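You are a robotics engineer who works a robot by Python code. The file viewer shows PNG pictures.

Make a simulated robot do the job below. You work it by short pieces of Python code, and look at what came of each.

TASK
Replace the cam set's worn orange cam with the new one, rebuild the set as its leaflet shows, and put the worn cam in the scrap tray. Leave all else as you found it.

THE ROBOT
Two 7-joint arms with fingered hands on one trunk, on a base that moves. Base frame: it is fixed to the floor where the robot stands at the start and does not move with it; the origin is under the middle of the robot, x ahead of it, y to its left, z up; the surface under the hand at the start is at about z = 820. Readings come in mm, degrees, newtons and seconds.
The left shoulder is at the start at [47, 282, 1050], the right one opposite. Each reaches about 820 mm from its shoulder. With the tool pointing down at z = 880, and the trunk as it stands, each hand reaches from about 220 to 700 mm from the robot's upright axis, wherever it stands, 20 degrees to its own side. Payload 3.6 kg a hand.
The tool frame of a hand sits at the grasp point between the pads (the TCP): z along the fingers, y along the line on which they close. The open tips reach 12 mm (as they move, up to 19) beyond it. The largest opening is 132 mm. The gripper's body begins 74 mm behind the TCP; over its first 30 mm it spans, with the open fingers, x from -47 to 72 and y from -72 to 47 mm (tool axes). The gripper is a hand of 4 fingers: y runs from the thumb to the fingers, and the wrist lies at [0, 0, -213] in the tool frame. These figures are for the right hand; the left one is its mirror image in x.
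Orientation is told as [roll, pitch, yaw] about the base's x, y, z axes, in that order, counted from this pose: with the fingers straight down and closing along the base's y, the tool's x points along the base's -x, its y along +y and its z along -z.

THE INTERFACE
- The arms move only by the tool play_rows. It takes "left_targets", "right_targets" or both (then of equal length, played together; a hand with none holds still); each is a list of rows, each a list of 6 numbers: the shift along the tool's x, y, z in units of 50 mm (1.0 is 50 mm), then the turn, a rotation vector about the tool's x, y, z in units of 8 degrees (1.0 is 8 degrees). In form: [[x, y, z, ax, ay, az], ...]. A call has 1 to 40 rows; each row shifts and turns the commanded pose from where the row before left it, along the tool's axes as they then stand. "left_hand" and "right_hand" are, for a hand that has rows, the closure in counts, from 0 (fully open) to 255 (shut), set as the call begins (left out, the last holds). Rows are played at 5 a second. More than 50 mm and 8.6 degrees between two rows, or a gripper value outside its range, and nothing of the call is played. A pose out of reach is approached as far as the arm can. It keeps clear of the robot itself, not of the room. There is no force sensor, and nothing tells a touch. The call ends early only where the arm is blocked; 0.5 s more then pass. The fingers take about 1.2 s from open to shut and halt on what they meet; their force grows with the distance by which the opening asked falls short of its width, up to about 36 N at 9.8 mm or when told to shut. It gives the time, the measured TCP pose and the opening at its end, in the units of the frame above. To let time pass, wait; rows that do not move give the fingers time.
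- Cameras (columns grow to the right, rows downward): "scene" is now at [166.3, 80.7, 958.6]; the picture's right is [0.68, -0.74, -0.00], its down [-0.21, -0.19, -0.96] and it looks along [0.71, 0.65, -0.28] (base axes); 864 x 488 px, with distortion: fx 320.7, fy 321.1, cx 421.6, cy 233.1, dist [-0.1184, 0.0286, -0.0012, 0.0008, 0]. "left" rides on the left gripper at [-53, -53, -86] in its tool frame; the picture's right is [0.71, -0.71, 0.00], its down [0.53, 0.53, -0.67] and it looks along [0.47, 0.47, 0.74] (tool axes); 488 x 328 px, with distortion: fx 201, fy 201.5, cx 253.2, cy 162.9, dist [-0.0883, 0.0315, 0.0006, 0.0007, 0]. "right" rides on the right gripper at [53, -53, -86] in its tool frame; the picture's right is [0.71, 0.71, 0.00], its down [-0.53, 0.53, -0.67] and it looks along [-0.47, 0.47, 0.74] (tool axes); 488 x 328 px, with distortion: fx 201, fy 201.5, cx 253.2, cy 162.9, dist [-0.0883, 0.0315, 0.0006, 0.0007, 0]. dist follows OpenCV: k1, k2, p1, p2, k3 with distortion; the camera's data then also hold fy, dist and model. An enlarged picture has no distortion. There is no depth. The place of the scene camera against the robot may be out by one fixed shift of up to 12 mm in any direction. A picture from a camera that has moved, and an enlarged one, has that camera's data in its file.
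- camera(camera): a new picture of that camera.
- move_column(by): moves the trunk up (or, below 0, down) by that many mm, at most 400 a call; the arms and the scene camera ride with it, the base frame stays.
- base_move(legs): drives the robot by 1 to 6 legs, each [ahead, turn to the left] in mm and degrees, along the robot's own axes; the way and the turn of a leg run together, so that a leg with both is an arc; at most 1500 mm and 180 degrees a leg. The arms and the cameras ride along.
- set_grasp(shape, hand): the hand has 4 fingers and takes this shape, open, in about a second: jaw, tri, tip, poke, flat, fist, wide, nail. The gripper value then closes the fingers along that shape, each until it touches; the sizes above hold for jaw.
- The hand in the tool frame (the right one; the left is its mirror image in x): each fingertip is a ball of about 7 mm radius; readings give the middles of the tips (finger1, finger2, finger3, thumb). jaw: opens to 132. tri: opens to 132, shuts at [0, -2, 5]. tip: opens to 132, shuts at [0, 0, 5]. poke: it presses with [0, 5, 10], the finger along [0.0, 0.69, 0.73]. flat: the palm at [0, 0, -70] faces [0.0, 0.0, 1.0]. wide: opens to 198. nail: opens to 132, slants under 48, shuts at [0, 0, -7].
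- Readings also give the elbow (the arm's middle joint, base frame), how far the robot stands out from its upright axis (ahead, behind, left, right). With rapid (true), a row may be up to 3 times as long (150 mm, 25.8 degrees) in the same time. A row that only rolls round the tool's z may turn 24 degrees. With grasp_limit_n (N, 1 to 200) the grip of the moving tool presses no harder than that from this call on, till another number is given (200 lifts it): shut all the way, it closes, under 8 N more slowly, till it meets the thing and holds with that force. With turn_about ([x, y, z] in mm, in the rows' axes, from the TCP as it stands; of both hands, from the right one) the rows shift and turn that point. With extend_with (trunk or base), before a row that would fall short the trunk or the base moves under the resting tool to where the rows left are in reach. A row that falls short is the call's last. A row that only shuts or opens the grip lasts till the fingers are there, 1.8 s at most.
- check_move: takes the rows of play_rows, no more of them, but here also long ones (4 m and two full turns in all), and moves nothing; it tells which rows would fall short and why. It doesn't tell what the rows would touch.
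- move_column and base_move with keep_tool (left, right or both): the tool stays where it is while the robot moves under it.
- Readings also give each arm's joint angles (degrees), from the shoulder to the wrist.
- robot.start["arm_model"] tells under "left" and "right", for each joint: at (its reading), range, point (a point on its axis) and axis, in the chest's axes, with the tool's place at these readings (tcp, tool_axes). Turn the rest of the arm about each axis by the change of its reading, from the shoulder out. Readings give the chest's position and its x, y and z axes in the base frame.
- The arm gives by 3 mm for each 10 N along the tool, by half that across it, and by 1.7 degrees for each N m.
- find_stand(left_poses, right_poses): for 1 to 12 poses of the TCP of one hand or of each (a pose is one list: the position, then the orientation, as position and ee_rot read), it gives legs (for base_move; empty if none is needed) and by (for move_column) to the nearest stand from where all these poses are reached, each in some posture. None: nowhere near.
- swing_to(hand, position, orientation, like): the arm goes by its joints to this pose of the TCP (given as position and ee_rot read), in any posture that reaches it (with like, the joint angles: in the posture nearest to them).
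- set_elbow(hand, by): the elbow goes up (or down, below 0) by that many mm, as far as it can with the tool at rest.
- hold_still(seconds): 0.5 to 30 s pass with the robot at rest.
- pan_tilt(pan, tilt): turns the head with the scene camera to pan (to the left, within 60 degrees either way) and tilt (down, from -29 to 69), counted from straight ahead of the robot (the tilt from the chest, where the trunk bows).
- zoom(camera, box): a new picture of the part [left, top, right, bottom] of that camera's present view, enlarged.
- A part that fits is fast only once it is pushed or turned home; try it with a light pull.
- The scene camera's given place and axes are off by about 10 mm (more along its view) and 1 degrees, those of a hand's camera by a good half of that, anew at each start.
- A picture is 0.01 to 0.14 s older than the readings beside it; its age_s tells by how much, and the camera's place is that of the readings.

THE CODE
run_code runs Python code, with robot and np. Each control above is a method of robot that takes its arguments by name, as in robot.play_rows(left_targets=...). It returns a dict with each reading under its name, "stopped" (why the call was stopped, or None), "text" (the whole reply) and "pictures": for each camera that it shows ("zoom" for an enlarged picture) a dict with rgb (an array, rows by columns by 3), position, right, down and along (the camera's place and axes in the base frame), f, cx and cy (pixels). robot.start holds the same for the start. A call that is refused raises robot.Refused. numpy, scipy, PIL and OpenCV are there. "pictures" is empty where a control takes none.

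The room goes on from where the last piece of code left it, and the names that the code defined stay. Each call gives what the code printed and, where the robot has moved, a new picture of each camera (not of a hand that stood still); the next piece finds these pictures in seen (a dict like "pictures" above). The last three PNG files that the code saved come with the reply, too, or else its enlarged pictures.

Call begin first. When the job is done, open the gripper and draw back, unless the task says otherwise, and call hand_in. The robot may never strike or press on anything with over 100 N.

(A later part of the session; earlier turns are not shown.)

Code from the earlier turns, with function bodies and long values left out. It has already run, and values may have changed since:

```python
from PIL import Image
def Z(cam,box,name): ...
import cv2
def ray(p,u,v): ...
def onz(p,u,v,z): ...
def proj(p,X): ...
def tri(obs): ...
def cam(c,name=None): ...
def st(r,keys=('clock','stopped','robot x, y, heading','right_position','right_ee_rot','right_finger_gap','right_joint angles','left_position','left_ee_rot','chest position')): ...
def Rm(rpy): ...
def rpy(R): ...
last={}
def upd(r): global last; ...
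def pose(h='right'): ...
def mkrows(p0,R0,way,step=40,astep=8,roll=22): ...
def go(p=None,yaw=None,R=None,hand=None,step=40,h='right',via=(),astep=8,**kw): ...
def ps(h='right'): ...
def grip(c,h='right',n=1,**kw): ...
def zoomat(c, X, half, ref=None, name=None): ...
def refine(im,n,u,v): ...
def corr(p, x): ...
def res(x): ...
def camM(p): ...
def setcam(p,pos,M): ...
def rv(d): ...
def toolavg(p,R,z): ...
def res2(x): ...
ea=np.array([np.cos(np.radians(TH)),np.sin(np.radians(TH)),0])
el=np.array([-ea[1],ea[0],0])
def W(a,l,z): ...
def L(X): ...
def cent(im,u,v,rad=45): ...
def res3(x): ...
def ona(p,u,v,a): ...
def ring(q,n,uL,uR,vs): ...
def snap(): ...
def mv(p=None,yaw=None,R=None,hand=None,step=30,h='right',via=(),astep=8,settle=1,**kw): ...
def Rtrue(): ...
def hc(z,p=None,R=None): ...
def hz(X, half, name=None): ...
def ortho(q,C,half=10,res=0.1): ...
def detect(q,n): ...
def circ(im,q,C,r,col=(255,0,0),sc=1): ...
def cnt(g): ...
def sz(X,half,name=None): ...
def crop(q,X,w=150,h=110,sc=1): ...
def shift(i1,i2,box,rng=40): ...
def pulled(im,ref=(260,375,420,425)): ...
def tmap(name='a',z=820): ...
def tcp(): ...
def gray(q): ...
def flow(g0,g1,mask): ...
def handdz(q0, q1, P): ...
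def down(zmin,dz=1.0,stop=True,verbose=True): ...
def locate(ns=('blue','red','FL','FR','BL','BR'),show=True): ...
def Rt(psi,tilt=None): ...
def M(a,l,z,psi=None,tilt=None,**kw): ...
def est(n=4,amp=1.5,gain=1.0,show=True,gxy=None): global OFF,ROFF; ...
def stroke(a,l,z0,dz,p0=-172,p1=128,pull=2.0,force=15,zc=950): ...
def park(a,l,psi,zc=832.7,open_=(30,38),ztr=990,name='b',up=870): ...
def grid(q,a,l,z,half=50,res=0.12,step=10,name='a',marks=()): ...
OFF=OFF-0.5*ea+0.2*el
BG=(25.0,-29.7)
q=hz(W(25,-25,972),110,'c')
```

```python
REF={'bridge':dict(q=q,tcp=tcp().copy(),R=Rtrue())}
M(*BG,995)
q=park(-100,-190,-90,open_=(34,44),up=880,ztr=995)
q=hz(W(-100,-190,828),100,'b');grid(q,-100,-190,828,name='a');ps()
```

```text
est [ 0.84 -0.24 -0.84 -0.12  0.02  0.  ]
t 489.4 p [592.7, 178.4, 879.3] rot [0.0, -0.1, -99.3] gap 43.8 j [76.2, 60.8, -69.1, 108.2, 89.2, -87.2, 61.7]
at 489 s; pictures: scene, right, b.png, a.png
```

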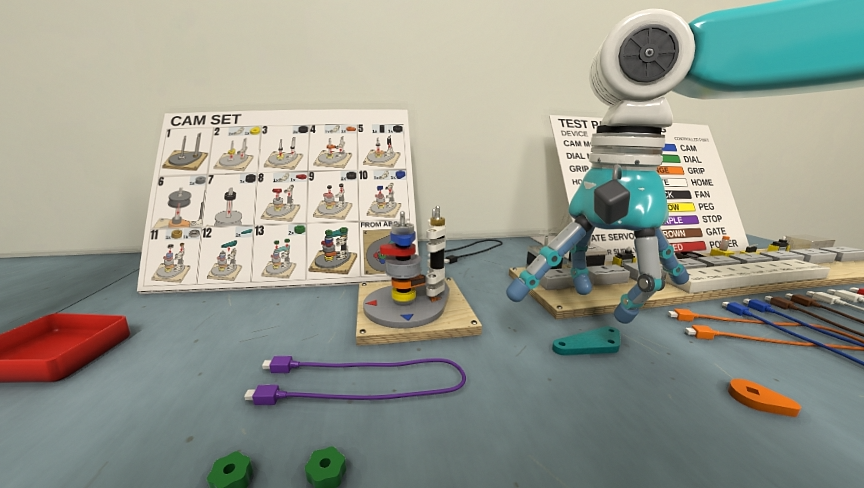

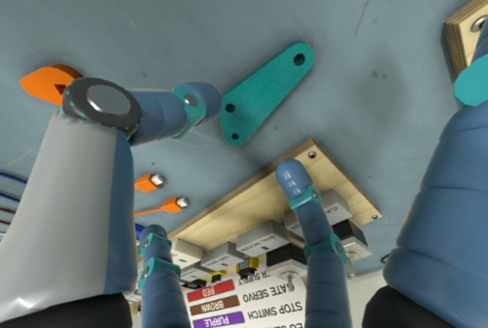

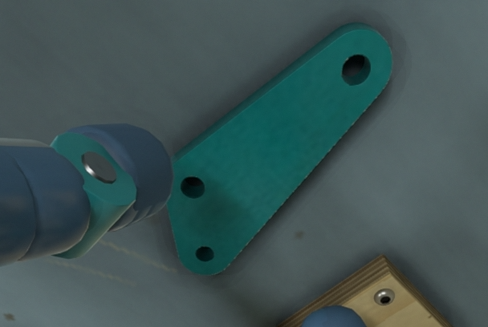

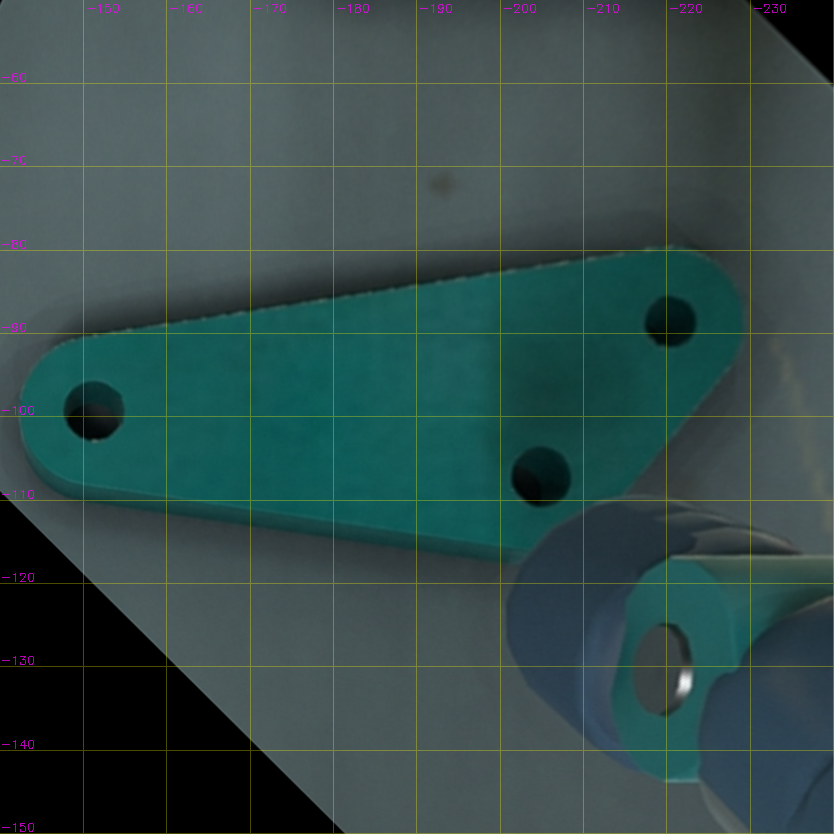

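```python
M(-100,-190,1000)
upd(robot.set_grasp(shape='jaw',hand='right'))
M(0,0,990,-47,hand=cnt(36));est();M(0,0,965);est(gain=0.5)
S1T=W(0,0,950)
def show(q,name,circles=(),sc=2):
    im=cv2.resize(q['rgb'],None,fx=sc,fy=sc,interpolation=cv2.INTER_CUBIC)
    for C,r in circles: circ(im,q,C,r,sc=sc)
    if name: Image.fromarray(im).save(name+'.png')
    return im
q=hz(W(0,0,942),60);show(q,'a',[(S1T,2),(W(0,0,934.5),13)]);locate()
M(0,0,938.3,step=5);ps()
q=hz(W(0,0,938),70);show(q,'b',[(S1T,2),(W(0,0,934.5),13)])
sz(W(0,-10,935),72,'c');
```

```text
est [-0.44  0.31  0.16 -0.14  0.03  0.2 ]
est [ 0.21 -0.06 -0.25 -0.14  0.03  0.18]
[('blue', [0.82, 0.09]), ('red', [0.78, 0.18]), ('FR', [0.64, -0.01])]
t 500.7 p [722.4, 348.9, 938.3] rot [0.1, 0.3, -56.3] gap 36.1 j [94.6, 23.4, -70.1, 61.8, 91.7, -93.8, 13.0]
at 501 s; pictures: scene, right, a.png, b.png, c.png
```

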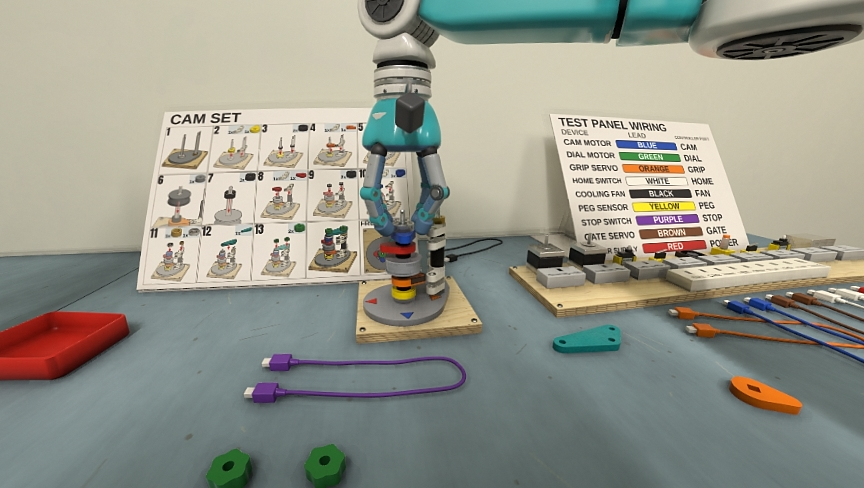

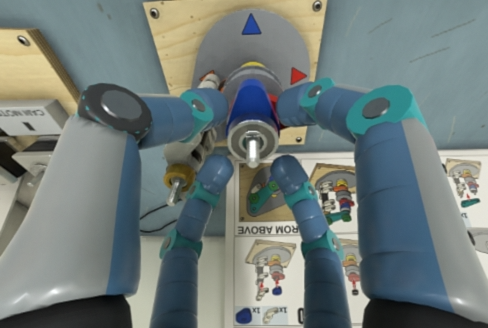

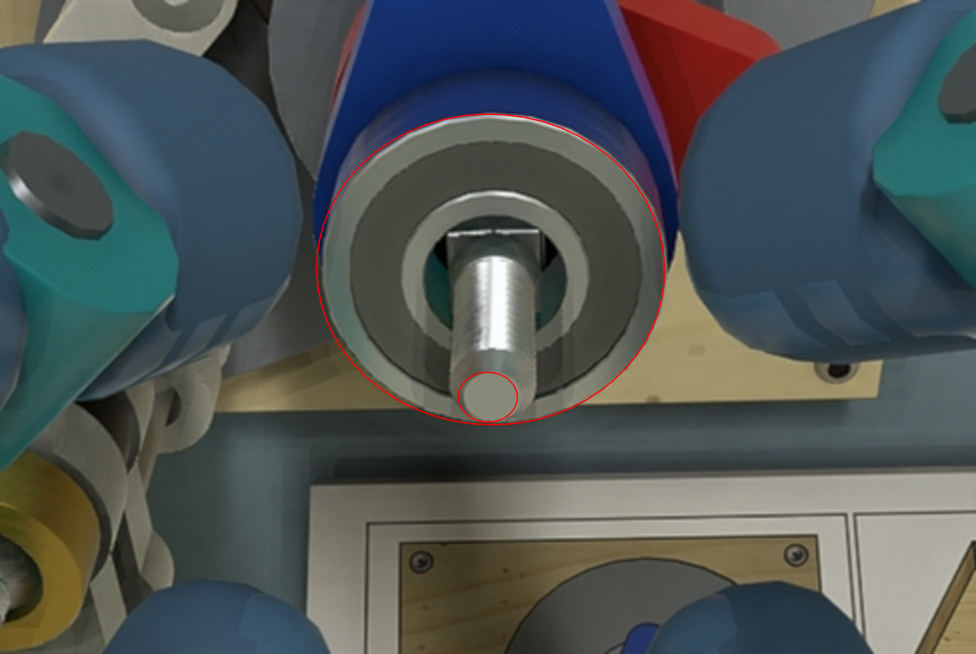

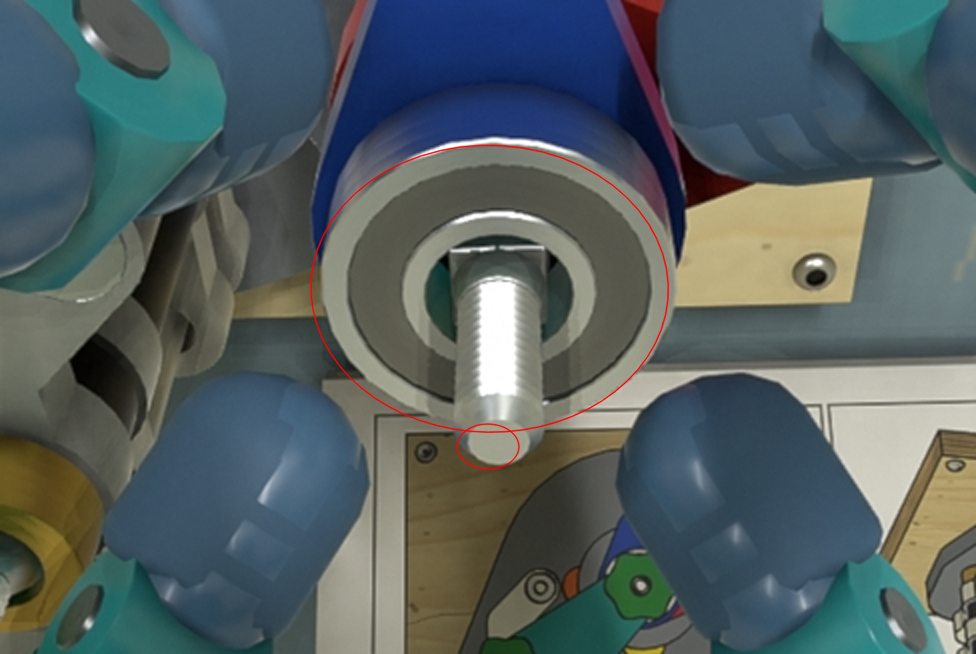

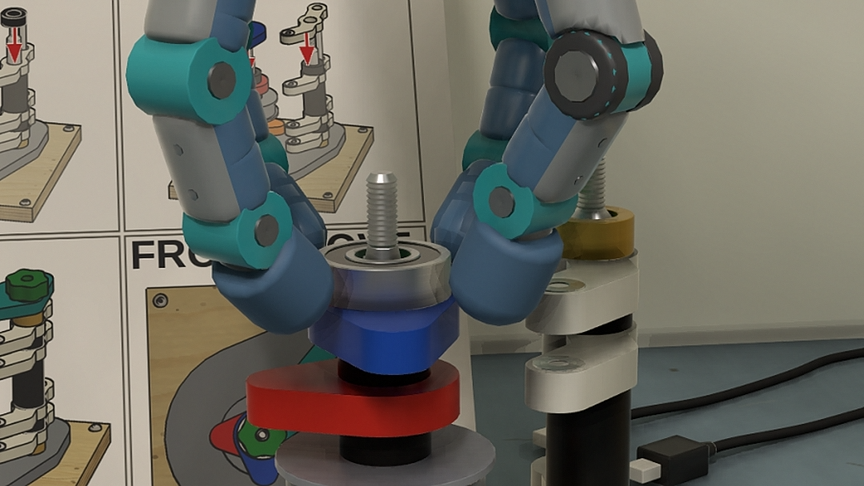

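```python
OFF=OFF-0.3*el
M(0,0,938.0)
grip(255,grasp_limit_n=10);grip(255,n=2);ps();print(last['right_fingertips'])
M(0,0,944,step=1.5,settle=2);i1=crop(sz(W(0,0,940),72),W(0,0,940),200,140,1.5)
M(0,0,966,step=3,settle=2);M(0,0,975);i2=crop(sz(W(0,0,955),72),W(0,0,955),200,140,1.5);ps()
Image.fromarray(np.hstack([i1,i2])).save('a.png')
q=hz(W(0,0,968),70);show(q,'b',[(S1T,2),(W(0,0,971.5),13)]);
```

```text
t 503.2 p [723.0, 347.9, 938.2] rot [0.1, 0.3, -56.3] gap 21.1 j [94.6, 23.2, -70.1, 61.6, 91.7, -93.8, 12.9]
[[18.1, 0.8, 5.0], [0.1, 17.0, 4.8], [-16.7, -0.4, 4.9], [0.3, -15.6, 4.0]]
t 507.6 p [722.7, 349.0, 975.4] rot [0.2, 0.2, -56.5] gap 21.4 j [97.8, 23.4, -68.2, 59.6, 93.1, -97.3, 12.5]
at 508 s; pictures: scene, right, a.png, b.png
```

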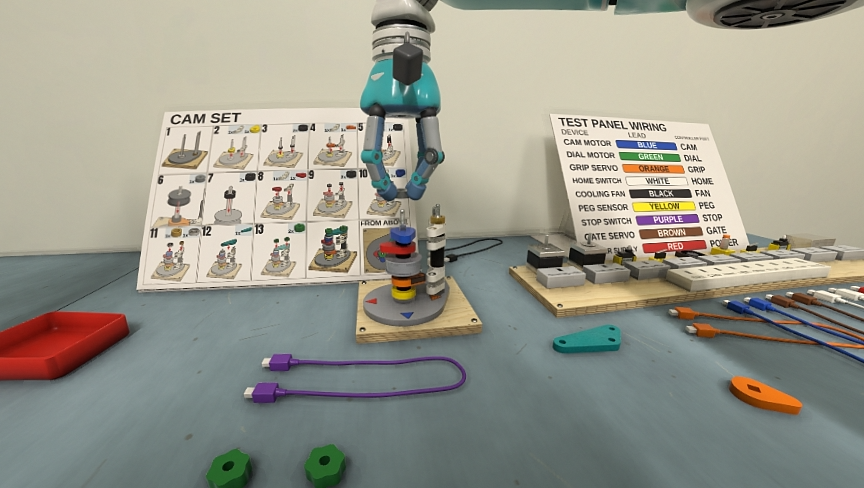

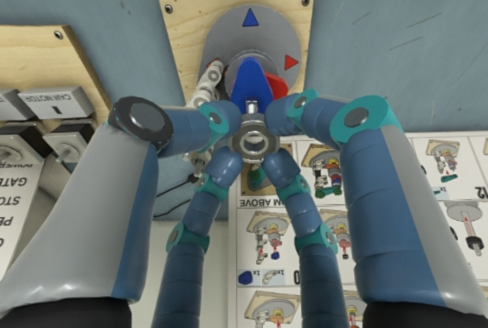

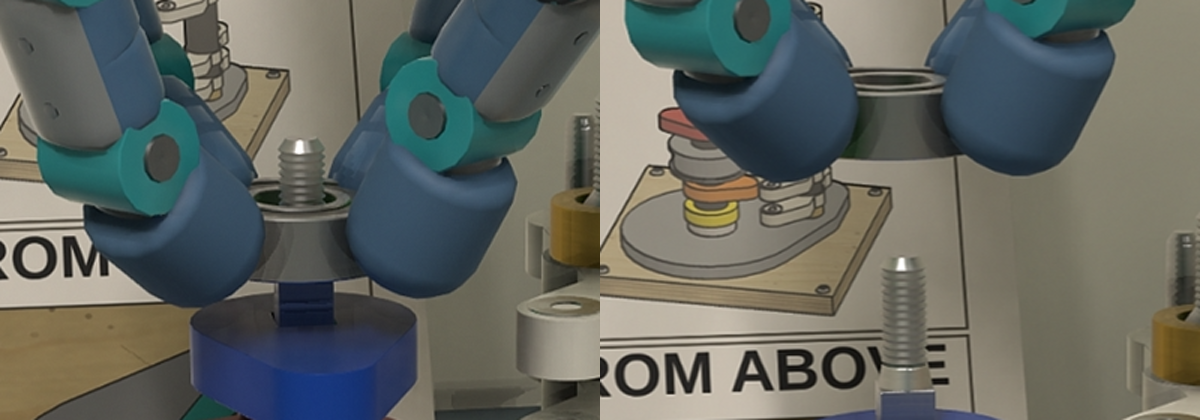

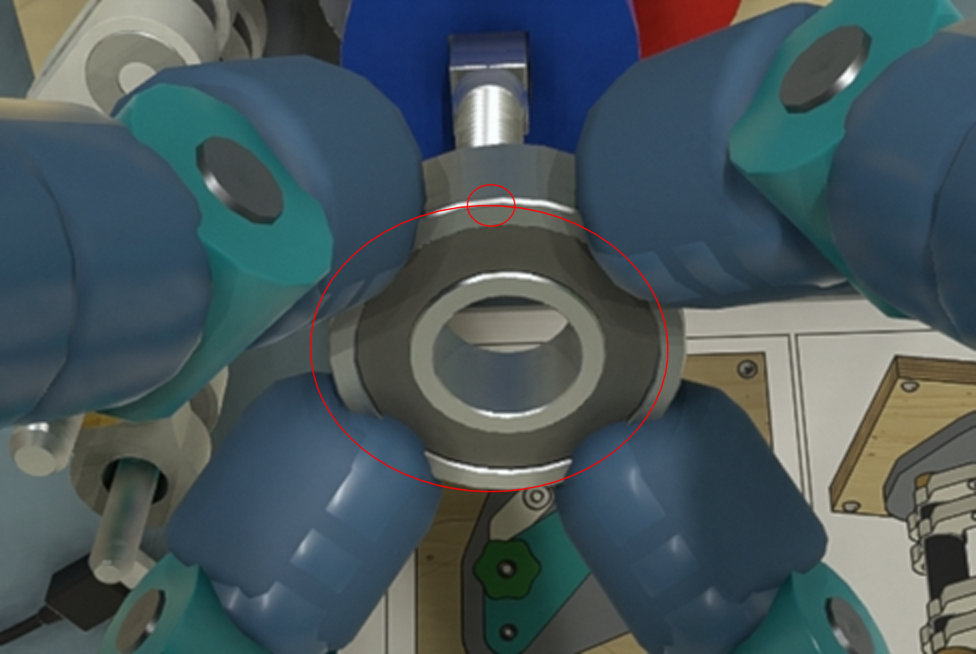

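```python
M(0,0,990)
q=park(-200,8,38,open_=(30,38),up=850)
im=grid(q,-200,8,828,half=25,res=0.07,step=5,name='a',marks=[(-200,8,13)])
M(-200,8,833.0,step=4,settle=2)
grip(255,grasp_limit_n=10);grip(255,n=2);ps();print(last['right_fingertips'])
M(-200,8,850,step=4);ps()
q=hz(W(-200,8,845),70);show(q,'b',[(W(-200,8,845),13)]);sz(W(-200,8,845),72,'c');
```

```text
est [ 0.84 -0.17 -0.15  0.37 -0.26 -0.1 ]
t 525.6 p [525.0, 388.3, 832.0] rot [-0.1, 0.0, 28.6] gap 22.3 j [79.3, 29.3, -75.1, 112.6, 79.6, -89.1, -31.0]
[[16.1, -0.1, 4.6], [0.6, 16.2, 5.2], [-16.6, -0.1, 4.0], [0.2, -17.1, 3.9]]
t 527.0 p [524.0, 389.9, 849.4] rot [-0.1, 0.1, 28.6] gap 22.3 j [80.8, 29.9, -73.4, 113.4, 81.8, -90.4, -30.6]
at 527 s; pictures: scene, right, a.png, b.png, c.png
```

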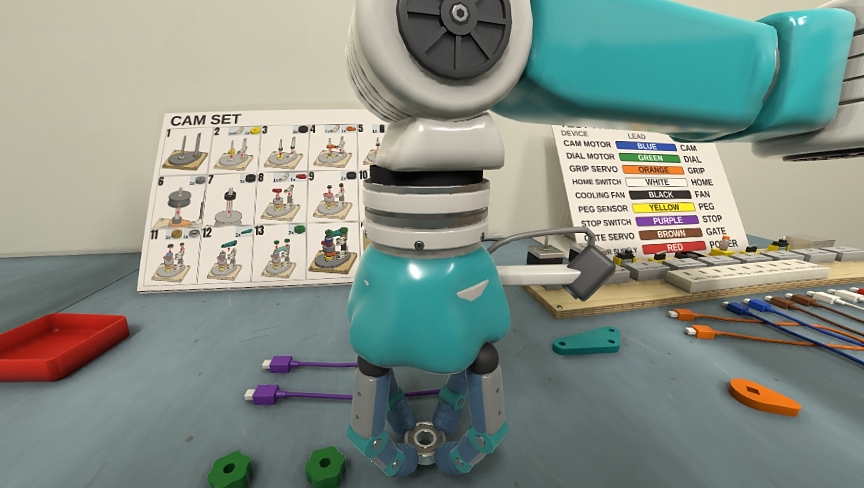

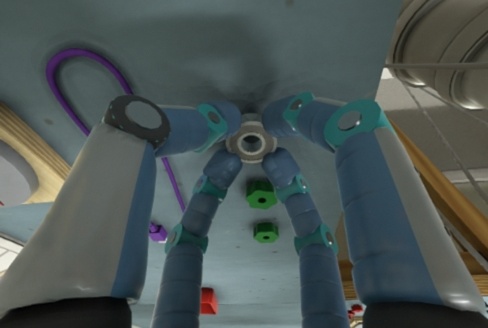

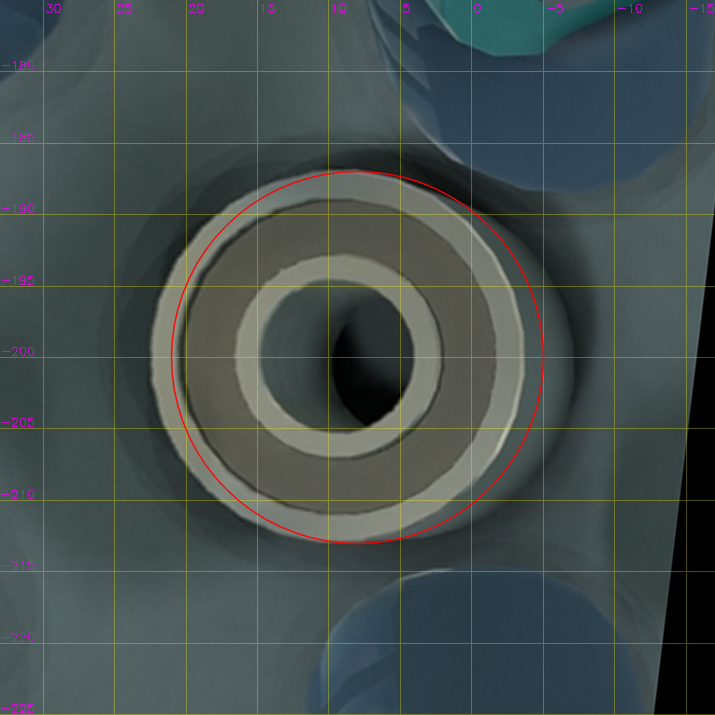

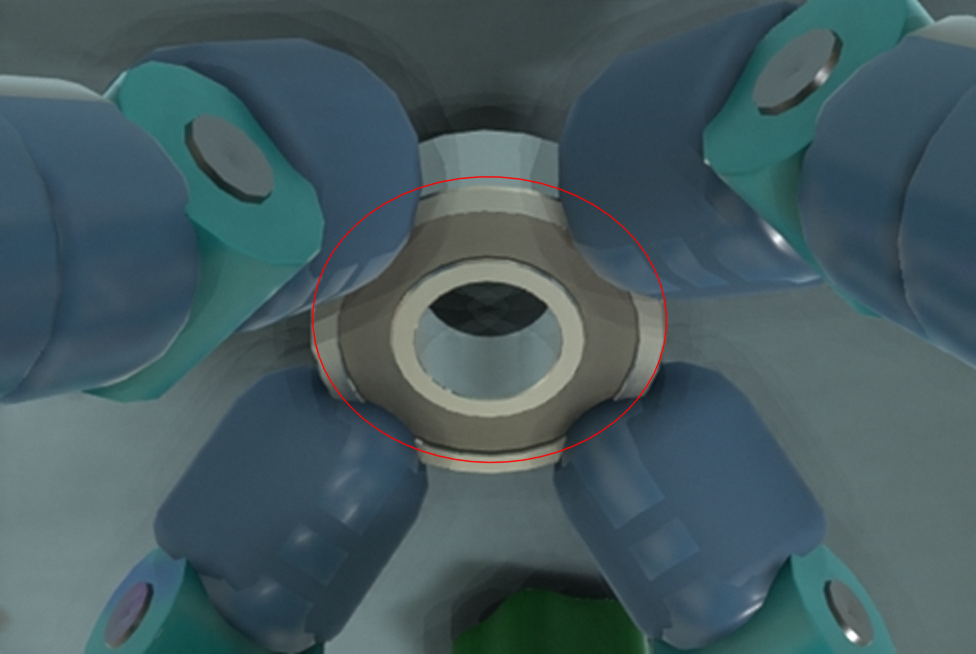

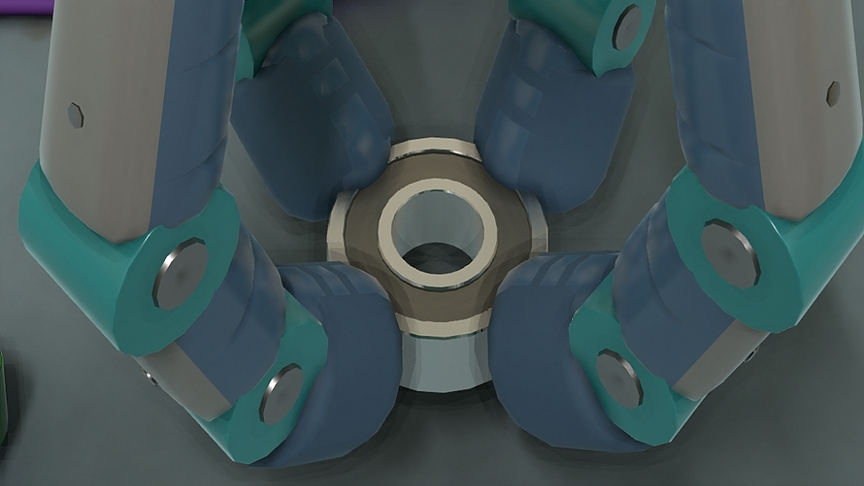

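```python
M(-200,8,836,step=5);M(-200,8,833,step=1.5,settle=2);grip(cnt(30));grip(cnt(38));M(-200,8,870,step=10)
M(-200,8,990);M(0,0,990,-45,hand=cnt(40));M(0,0,968);est()
q=hz(W(0,0,935),75);grid(q,-5,0,926.5,half=30,res=0.08,step=5,name='a',marks=[(0,0,14.3)]);print(locate())
M(0,0,930,step=5);ps()
q=hz(W(0,0,930),80);show(q,'b',[(S1T,2),(W(0,0,926.5),14.3)])
sz(W(0,-10,930),72,'c');
```

```text
est [-1.73 -0.66 -0.48 -0.27  0.55 -0.2 ]
[('blue', [-0.74, -0.83]), ('red', [-0.61, -0.78]), ('FL', [-0.31, -0.63]), ('FR', [-0.89, -1.06]), ('BL', [0.54, -0.57])]
[('blue', array([-0.74, -0.83,  0.  ])), ('red', array([-0.61, -0.78,  0.  ])), ('FL', array([-0.31, -0.63, -0.  ])), ('FR', array([-0.89, -1.06, -0.  ])), ('BL', array([ 0.54, -0.57,  0.  ]))]
t 540.5 p [723.8, 349.3, 930.1] rot [0.2, 0.0, -54.5] gap 39.7 j [92.6, 22.3, -69.4, 61.2, 89.4, -93.3, 11.1]
at 541 s; pictures: scene, right, a.png, b.png, c.png
```

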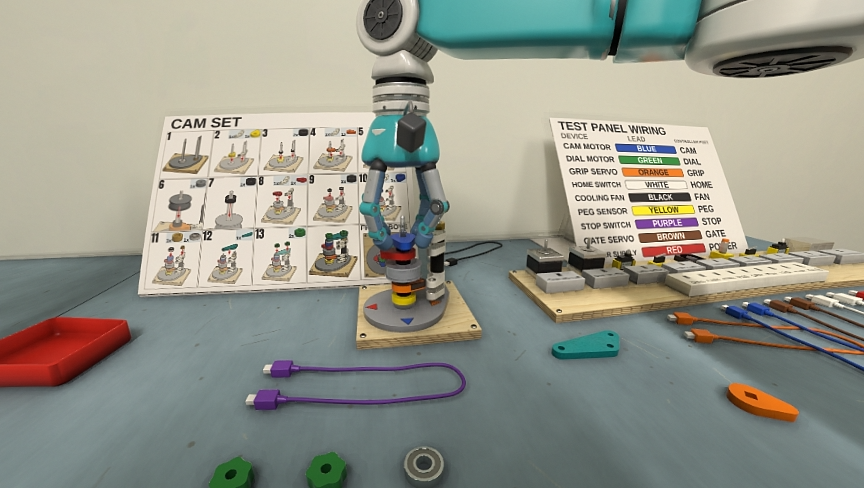

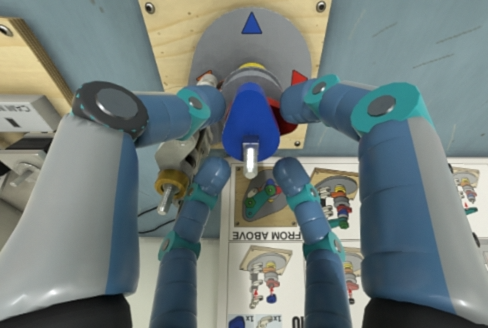

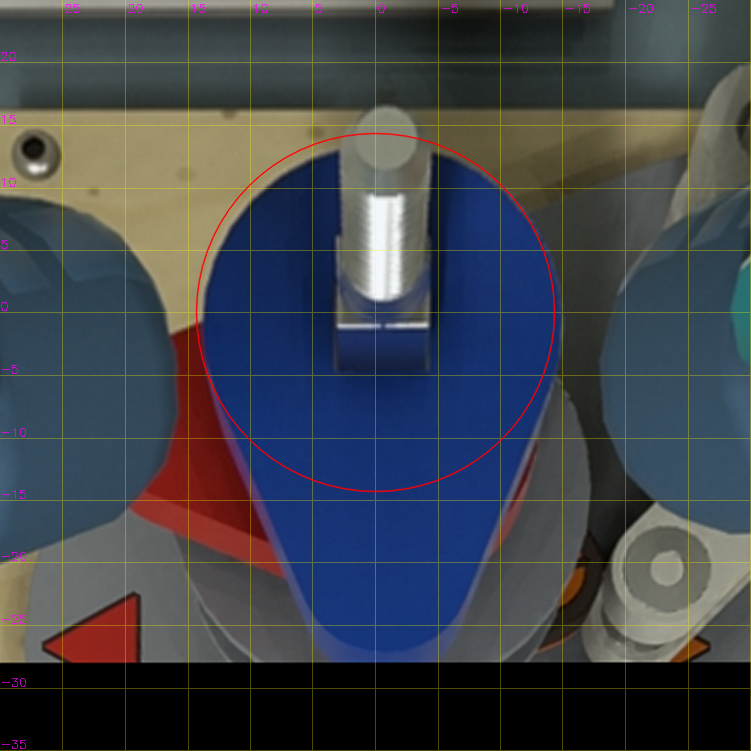

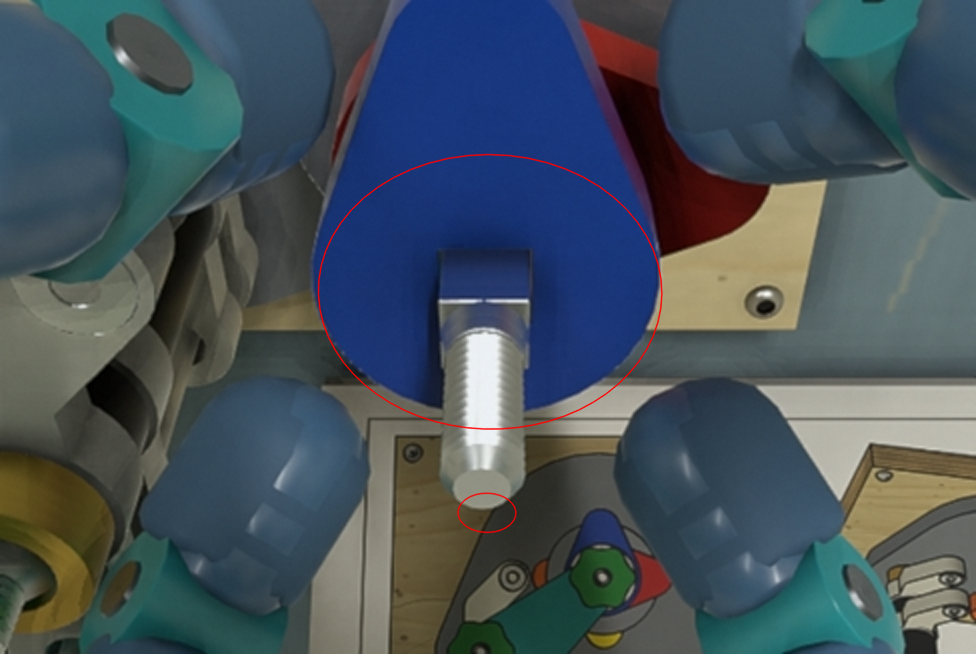

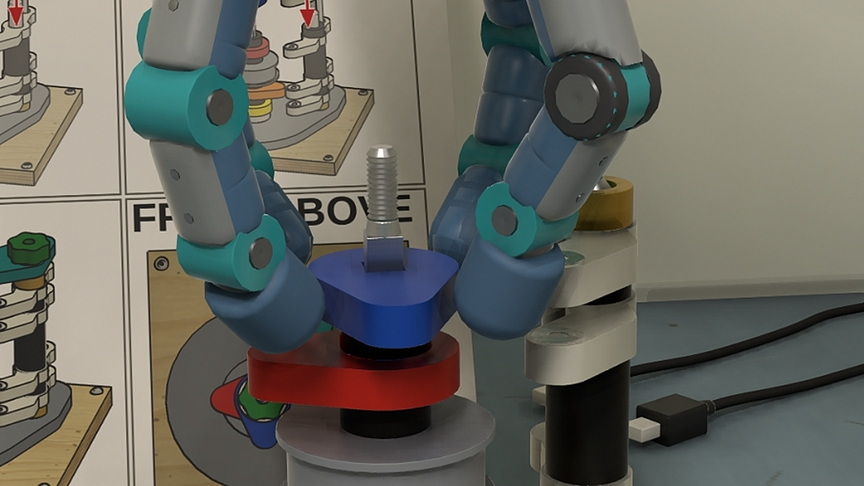

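```python
OFF=OFF+1.0*ea+0.4*el
M(-0.3,0,930)
grip(255,grasp_limit_n=10);grip(255,n=2);ps();print(last['right_fingertips'])
q=hz(W(0,0,930),80);i0=show(q,None,[(S1T,2),(W(0,0,926.5),14.3)])
M(-0.3,0,936,step=1.5,settle=2);i1=crop(sz(W(0,0,935),72),W(0,0,935),200,140,1.5);ps()
Image.fromarray(i1).save('a.png');Image.fromarray(i0).save('b.png')
```

```text
t 542.9 p [722.1, 347.1, 930.1] rot [0.1, 0.1, -54.5] gap 25.0 j [92.4, 22.5, -69.4, 61.8, 89.3, -93.4, 11.4]
[[20.8, 0.5, 5.5], [-0.5, 18.7, 3.8], [-18.6, -0.4, 5.3], [-0.5, -18.8, 5.1]]
t 544.6 p [721.5, 347.2, 936.5] rot [0.2, 0.1, -54.5] gap 25.4 j [92.8, 22.8, -69.1, 62.0, 89.6, -93.9, 11.4]
at 545 s; pictures: scene, right, a.png, b.png
```

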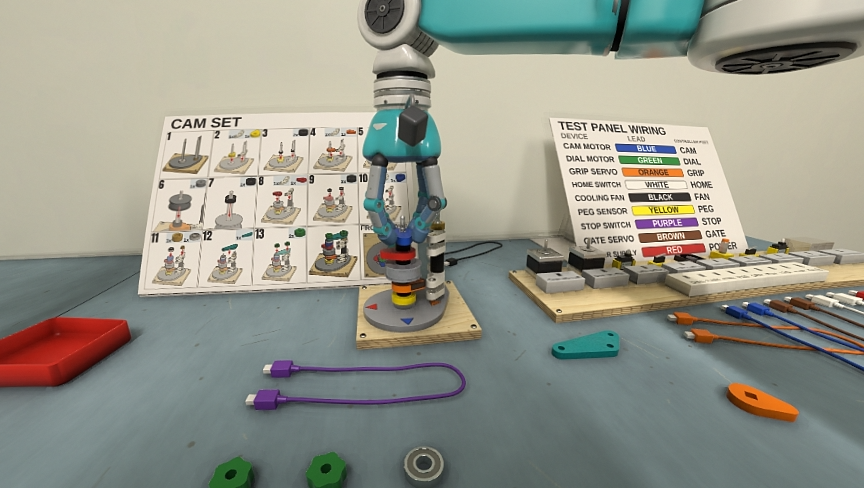

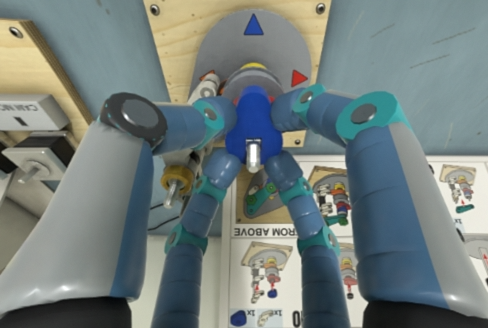

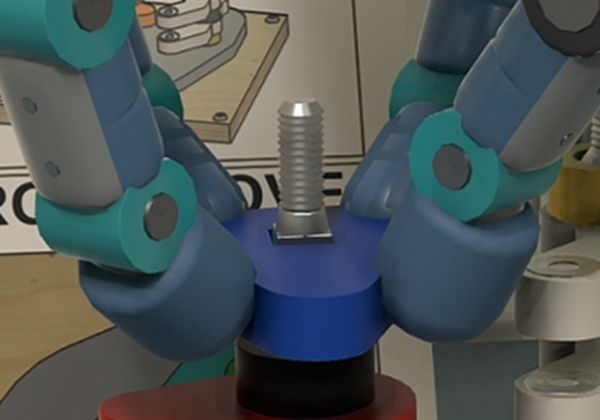

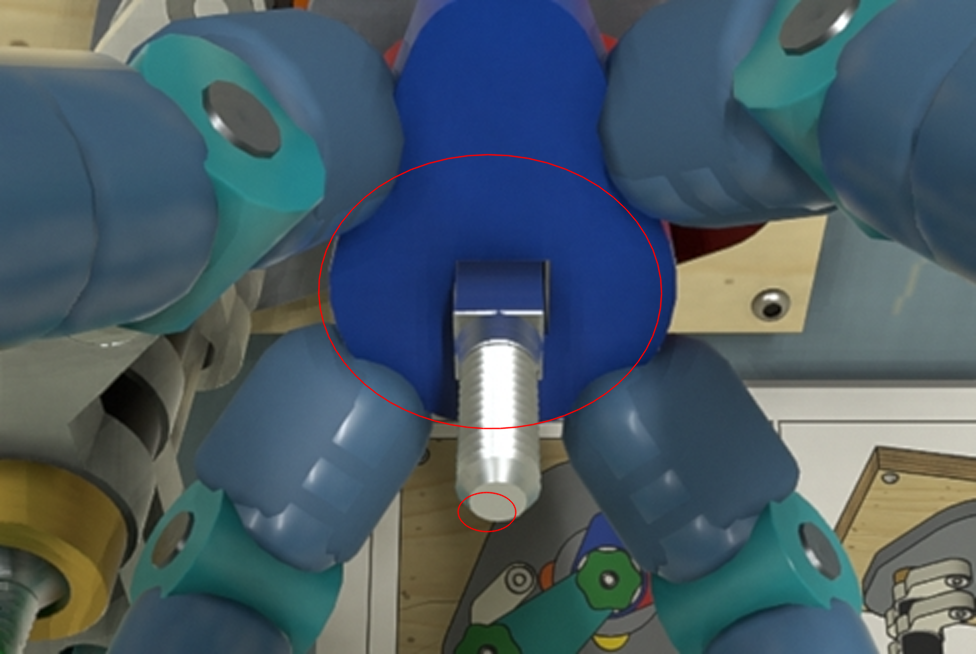

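```python
M(-0.3,0,962,step=2.5,settle=2);M(-0.3,0,972);ps()
q=hz(W(-3,0,968.5),70);grid(q,-5,0,968.5,half=25,res=0.06,step=5,name='a',marks=[(0,0,14.3)])
sz(W(0,-5,945),72,'b');
REF['blue']=dict(q=q,tcp=tcp().copy(),R=Rtrue())
M(0,0,990)
q=park(-110,-95,-45,open_=(33,42),up=860,name=None);grid(q,-113,-95,828,half=30,res=0.08,step=5,name='c');
```

```text
t 548.6 p [722.2, 348.8, 971.5] rot [0.2, 0.2, -54.5] gap 25.5 j [95.9, 23.0, -67.1, 60.6, 91.0, -97.3, 10.9]
est [-0.36 -0.   -0.74  0.22 -0.09 -0.1 ]
at 562 s; pictures: scene, right, a.png, b.png, c.png
```

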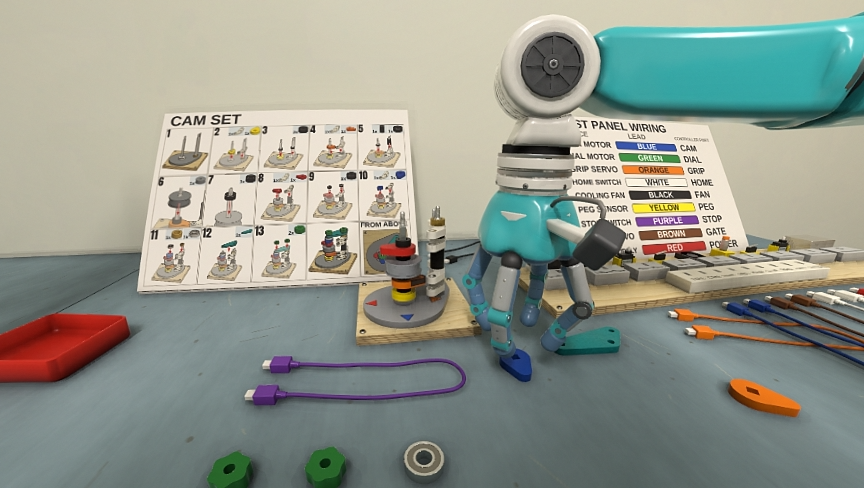

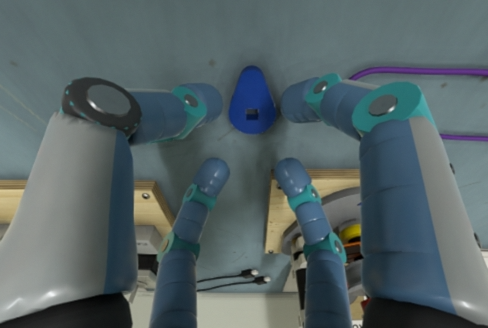

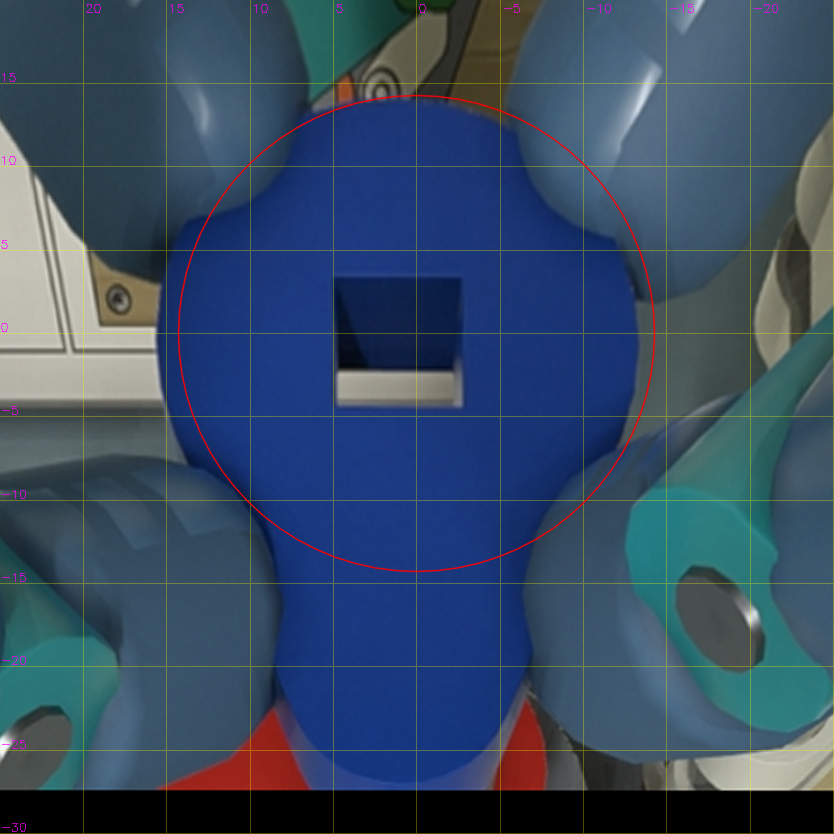

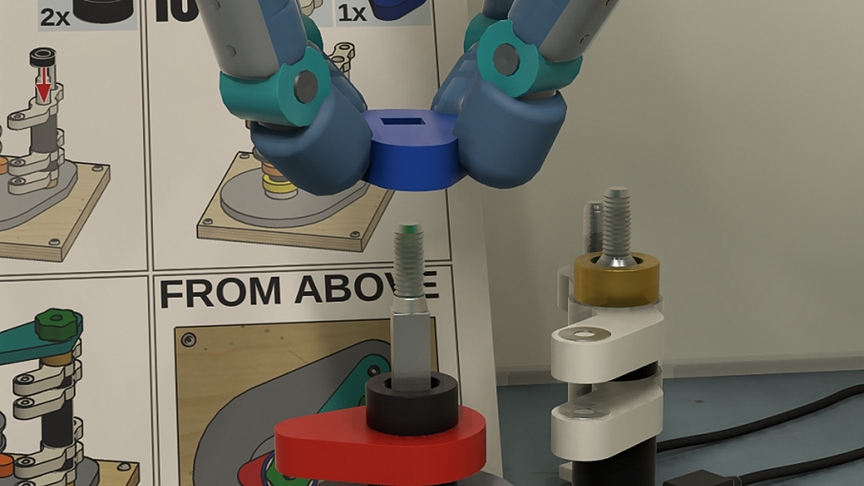

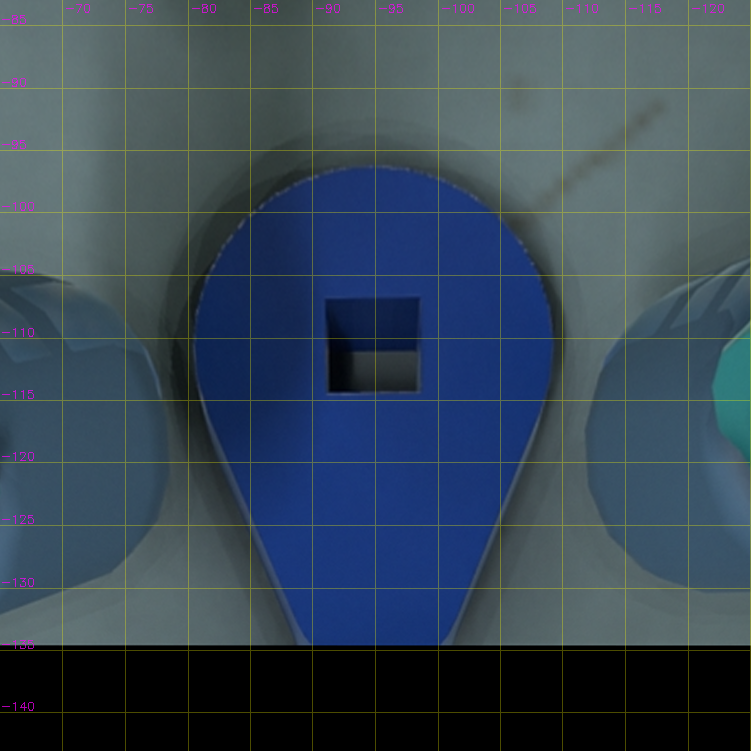

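```python
def fix(apply=True,ns=('blue','red','yellow','FL','FR')):
    global OFF
    ob=locate(ns)
    if ob and apply:
        w=np.array([1 if n in('blue','red','yellow') else 0.4 for n,d in ob]);d=(np.array([d for n,d in ob])*w[:,None]).sum(0)/w.sum()
        OFF=OFF-d[0]*ea-d[1]*el
def over(psi,gap,z=968):
    t=L(tcp());M(t[0],t[1],990)
    M(0,0,990,psi,hand=cnt(gap));M(0,0,z);est();M(0,0,z);fix();M(0,0,z)
def look(zt,r,ztcp,names='bc'):
    q=hz(W(0,0,zt+5),80);show(q,names[0],[(S1T,2),(W(0,0,zt),r)])
    sz(W(0,-10,zt+5),72,names[1]);return q
over(-40,30)
M(0,0,930,step=6);M(0,0,923.5,step=2,settle=2);ps()
look(918.5,8.8,923.5);
```

```text
est [ 0.24 -0.37  1.25 -0.12 -0.01 -0.05]
[('blue', [0.24, -0.65]), ('red', [0.3, -0.44]), ('FL', [0.54, -0.41])]
t 571.7 p [722.5, 349.0, 921.9] rot [-0.2, -0.1, -49.4] gap 30.2 j [91.6, 21.9, -68.5, 61.4, 88.0, -93.9, 6.1]
at 572 s; pictures: scene, right, b.png, c.png
```

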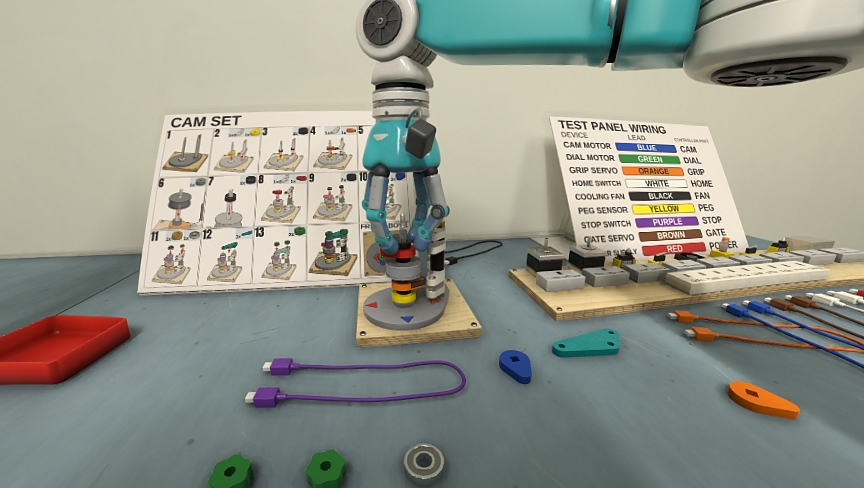

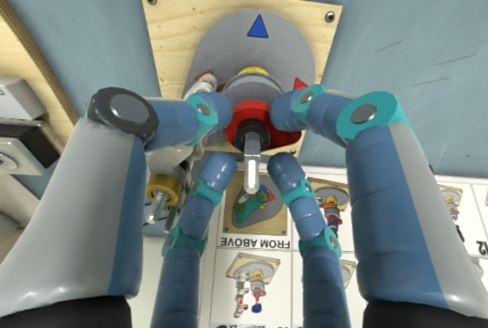

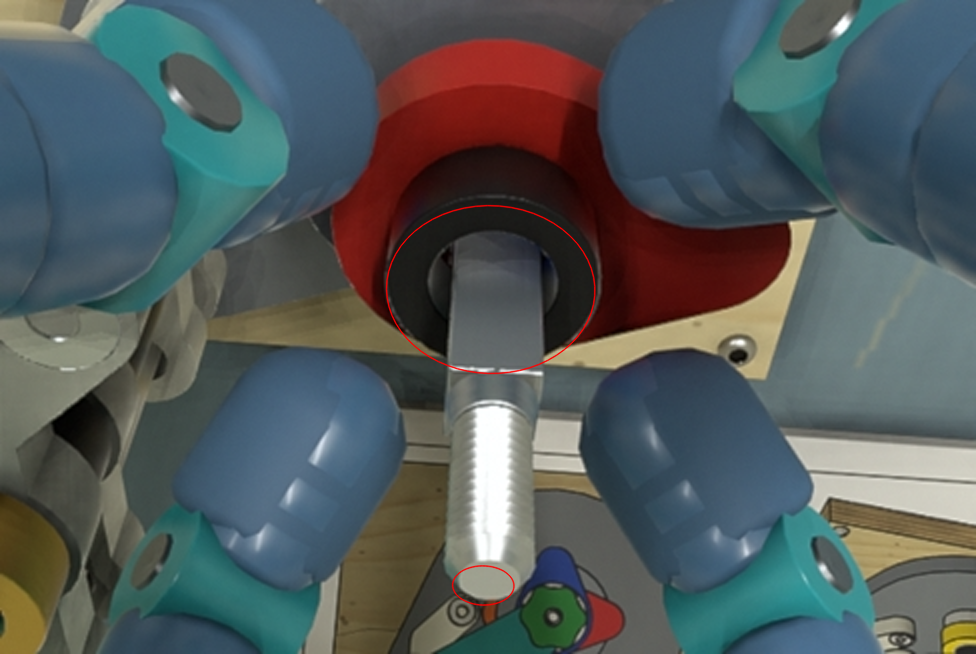

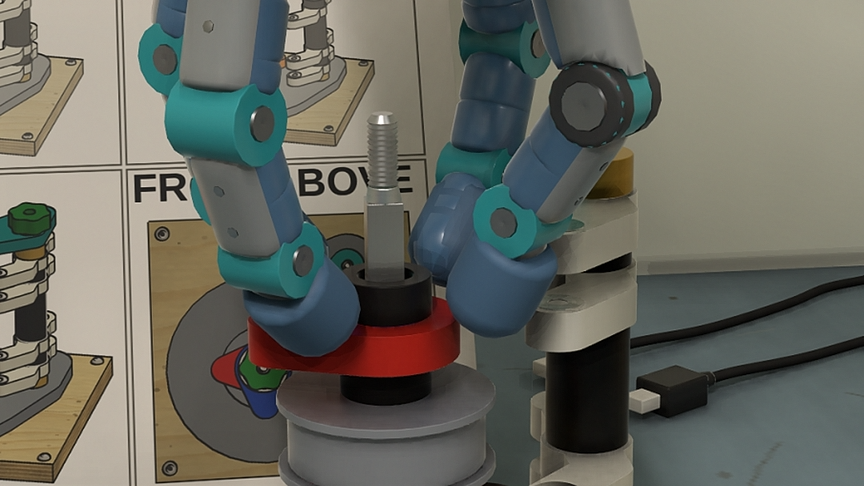

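```python
M(0,0,923.6)
grip(255,grasp_limit_n=8);grip(255,n=2);ps();print(last['right_fingertips'])
M(0,0,930,step=1.5,settle=2);i1=crop(sz(W(0,0,925),72),W(0,0,925),200,140,1.5)
M(0,0,968,step=3,settle=2);i2=crop(sz(W(0,0,950),72),W(0,0,950),200,140,1.5);ps()
Image.fromarray(np.hstack([i1,i2])).save('a.png')
q=hz(W(0,0,960),70);show(q,'b',[(S1T,2),(W(0,0,963),8.8)]);
```

```text
t 574.4 p [721.7, 348.9, 922.8] rot [-0.1, -0.2, -49.4] gap 13.8 j [91.7, 22.0, -68.5, 61.6, 88.0, -94.0, 6.1]
[[15.2, 0.8, 4.2], [-0.1, 13.1, 4.9], [-12.4, 0.4, 5.2], [-0.3, -13.4, 4.8]]
t 579.6 p [723.3, 348.2, 968.5] rot [-0.1, -0.2, -49.4] gap 0.0 j [95.4, 22.4, -66.1, 59.9, 89.8, -98.0, 5.5]
at 580 s; pictures: scene, right, a.png, b.png
```

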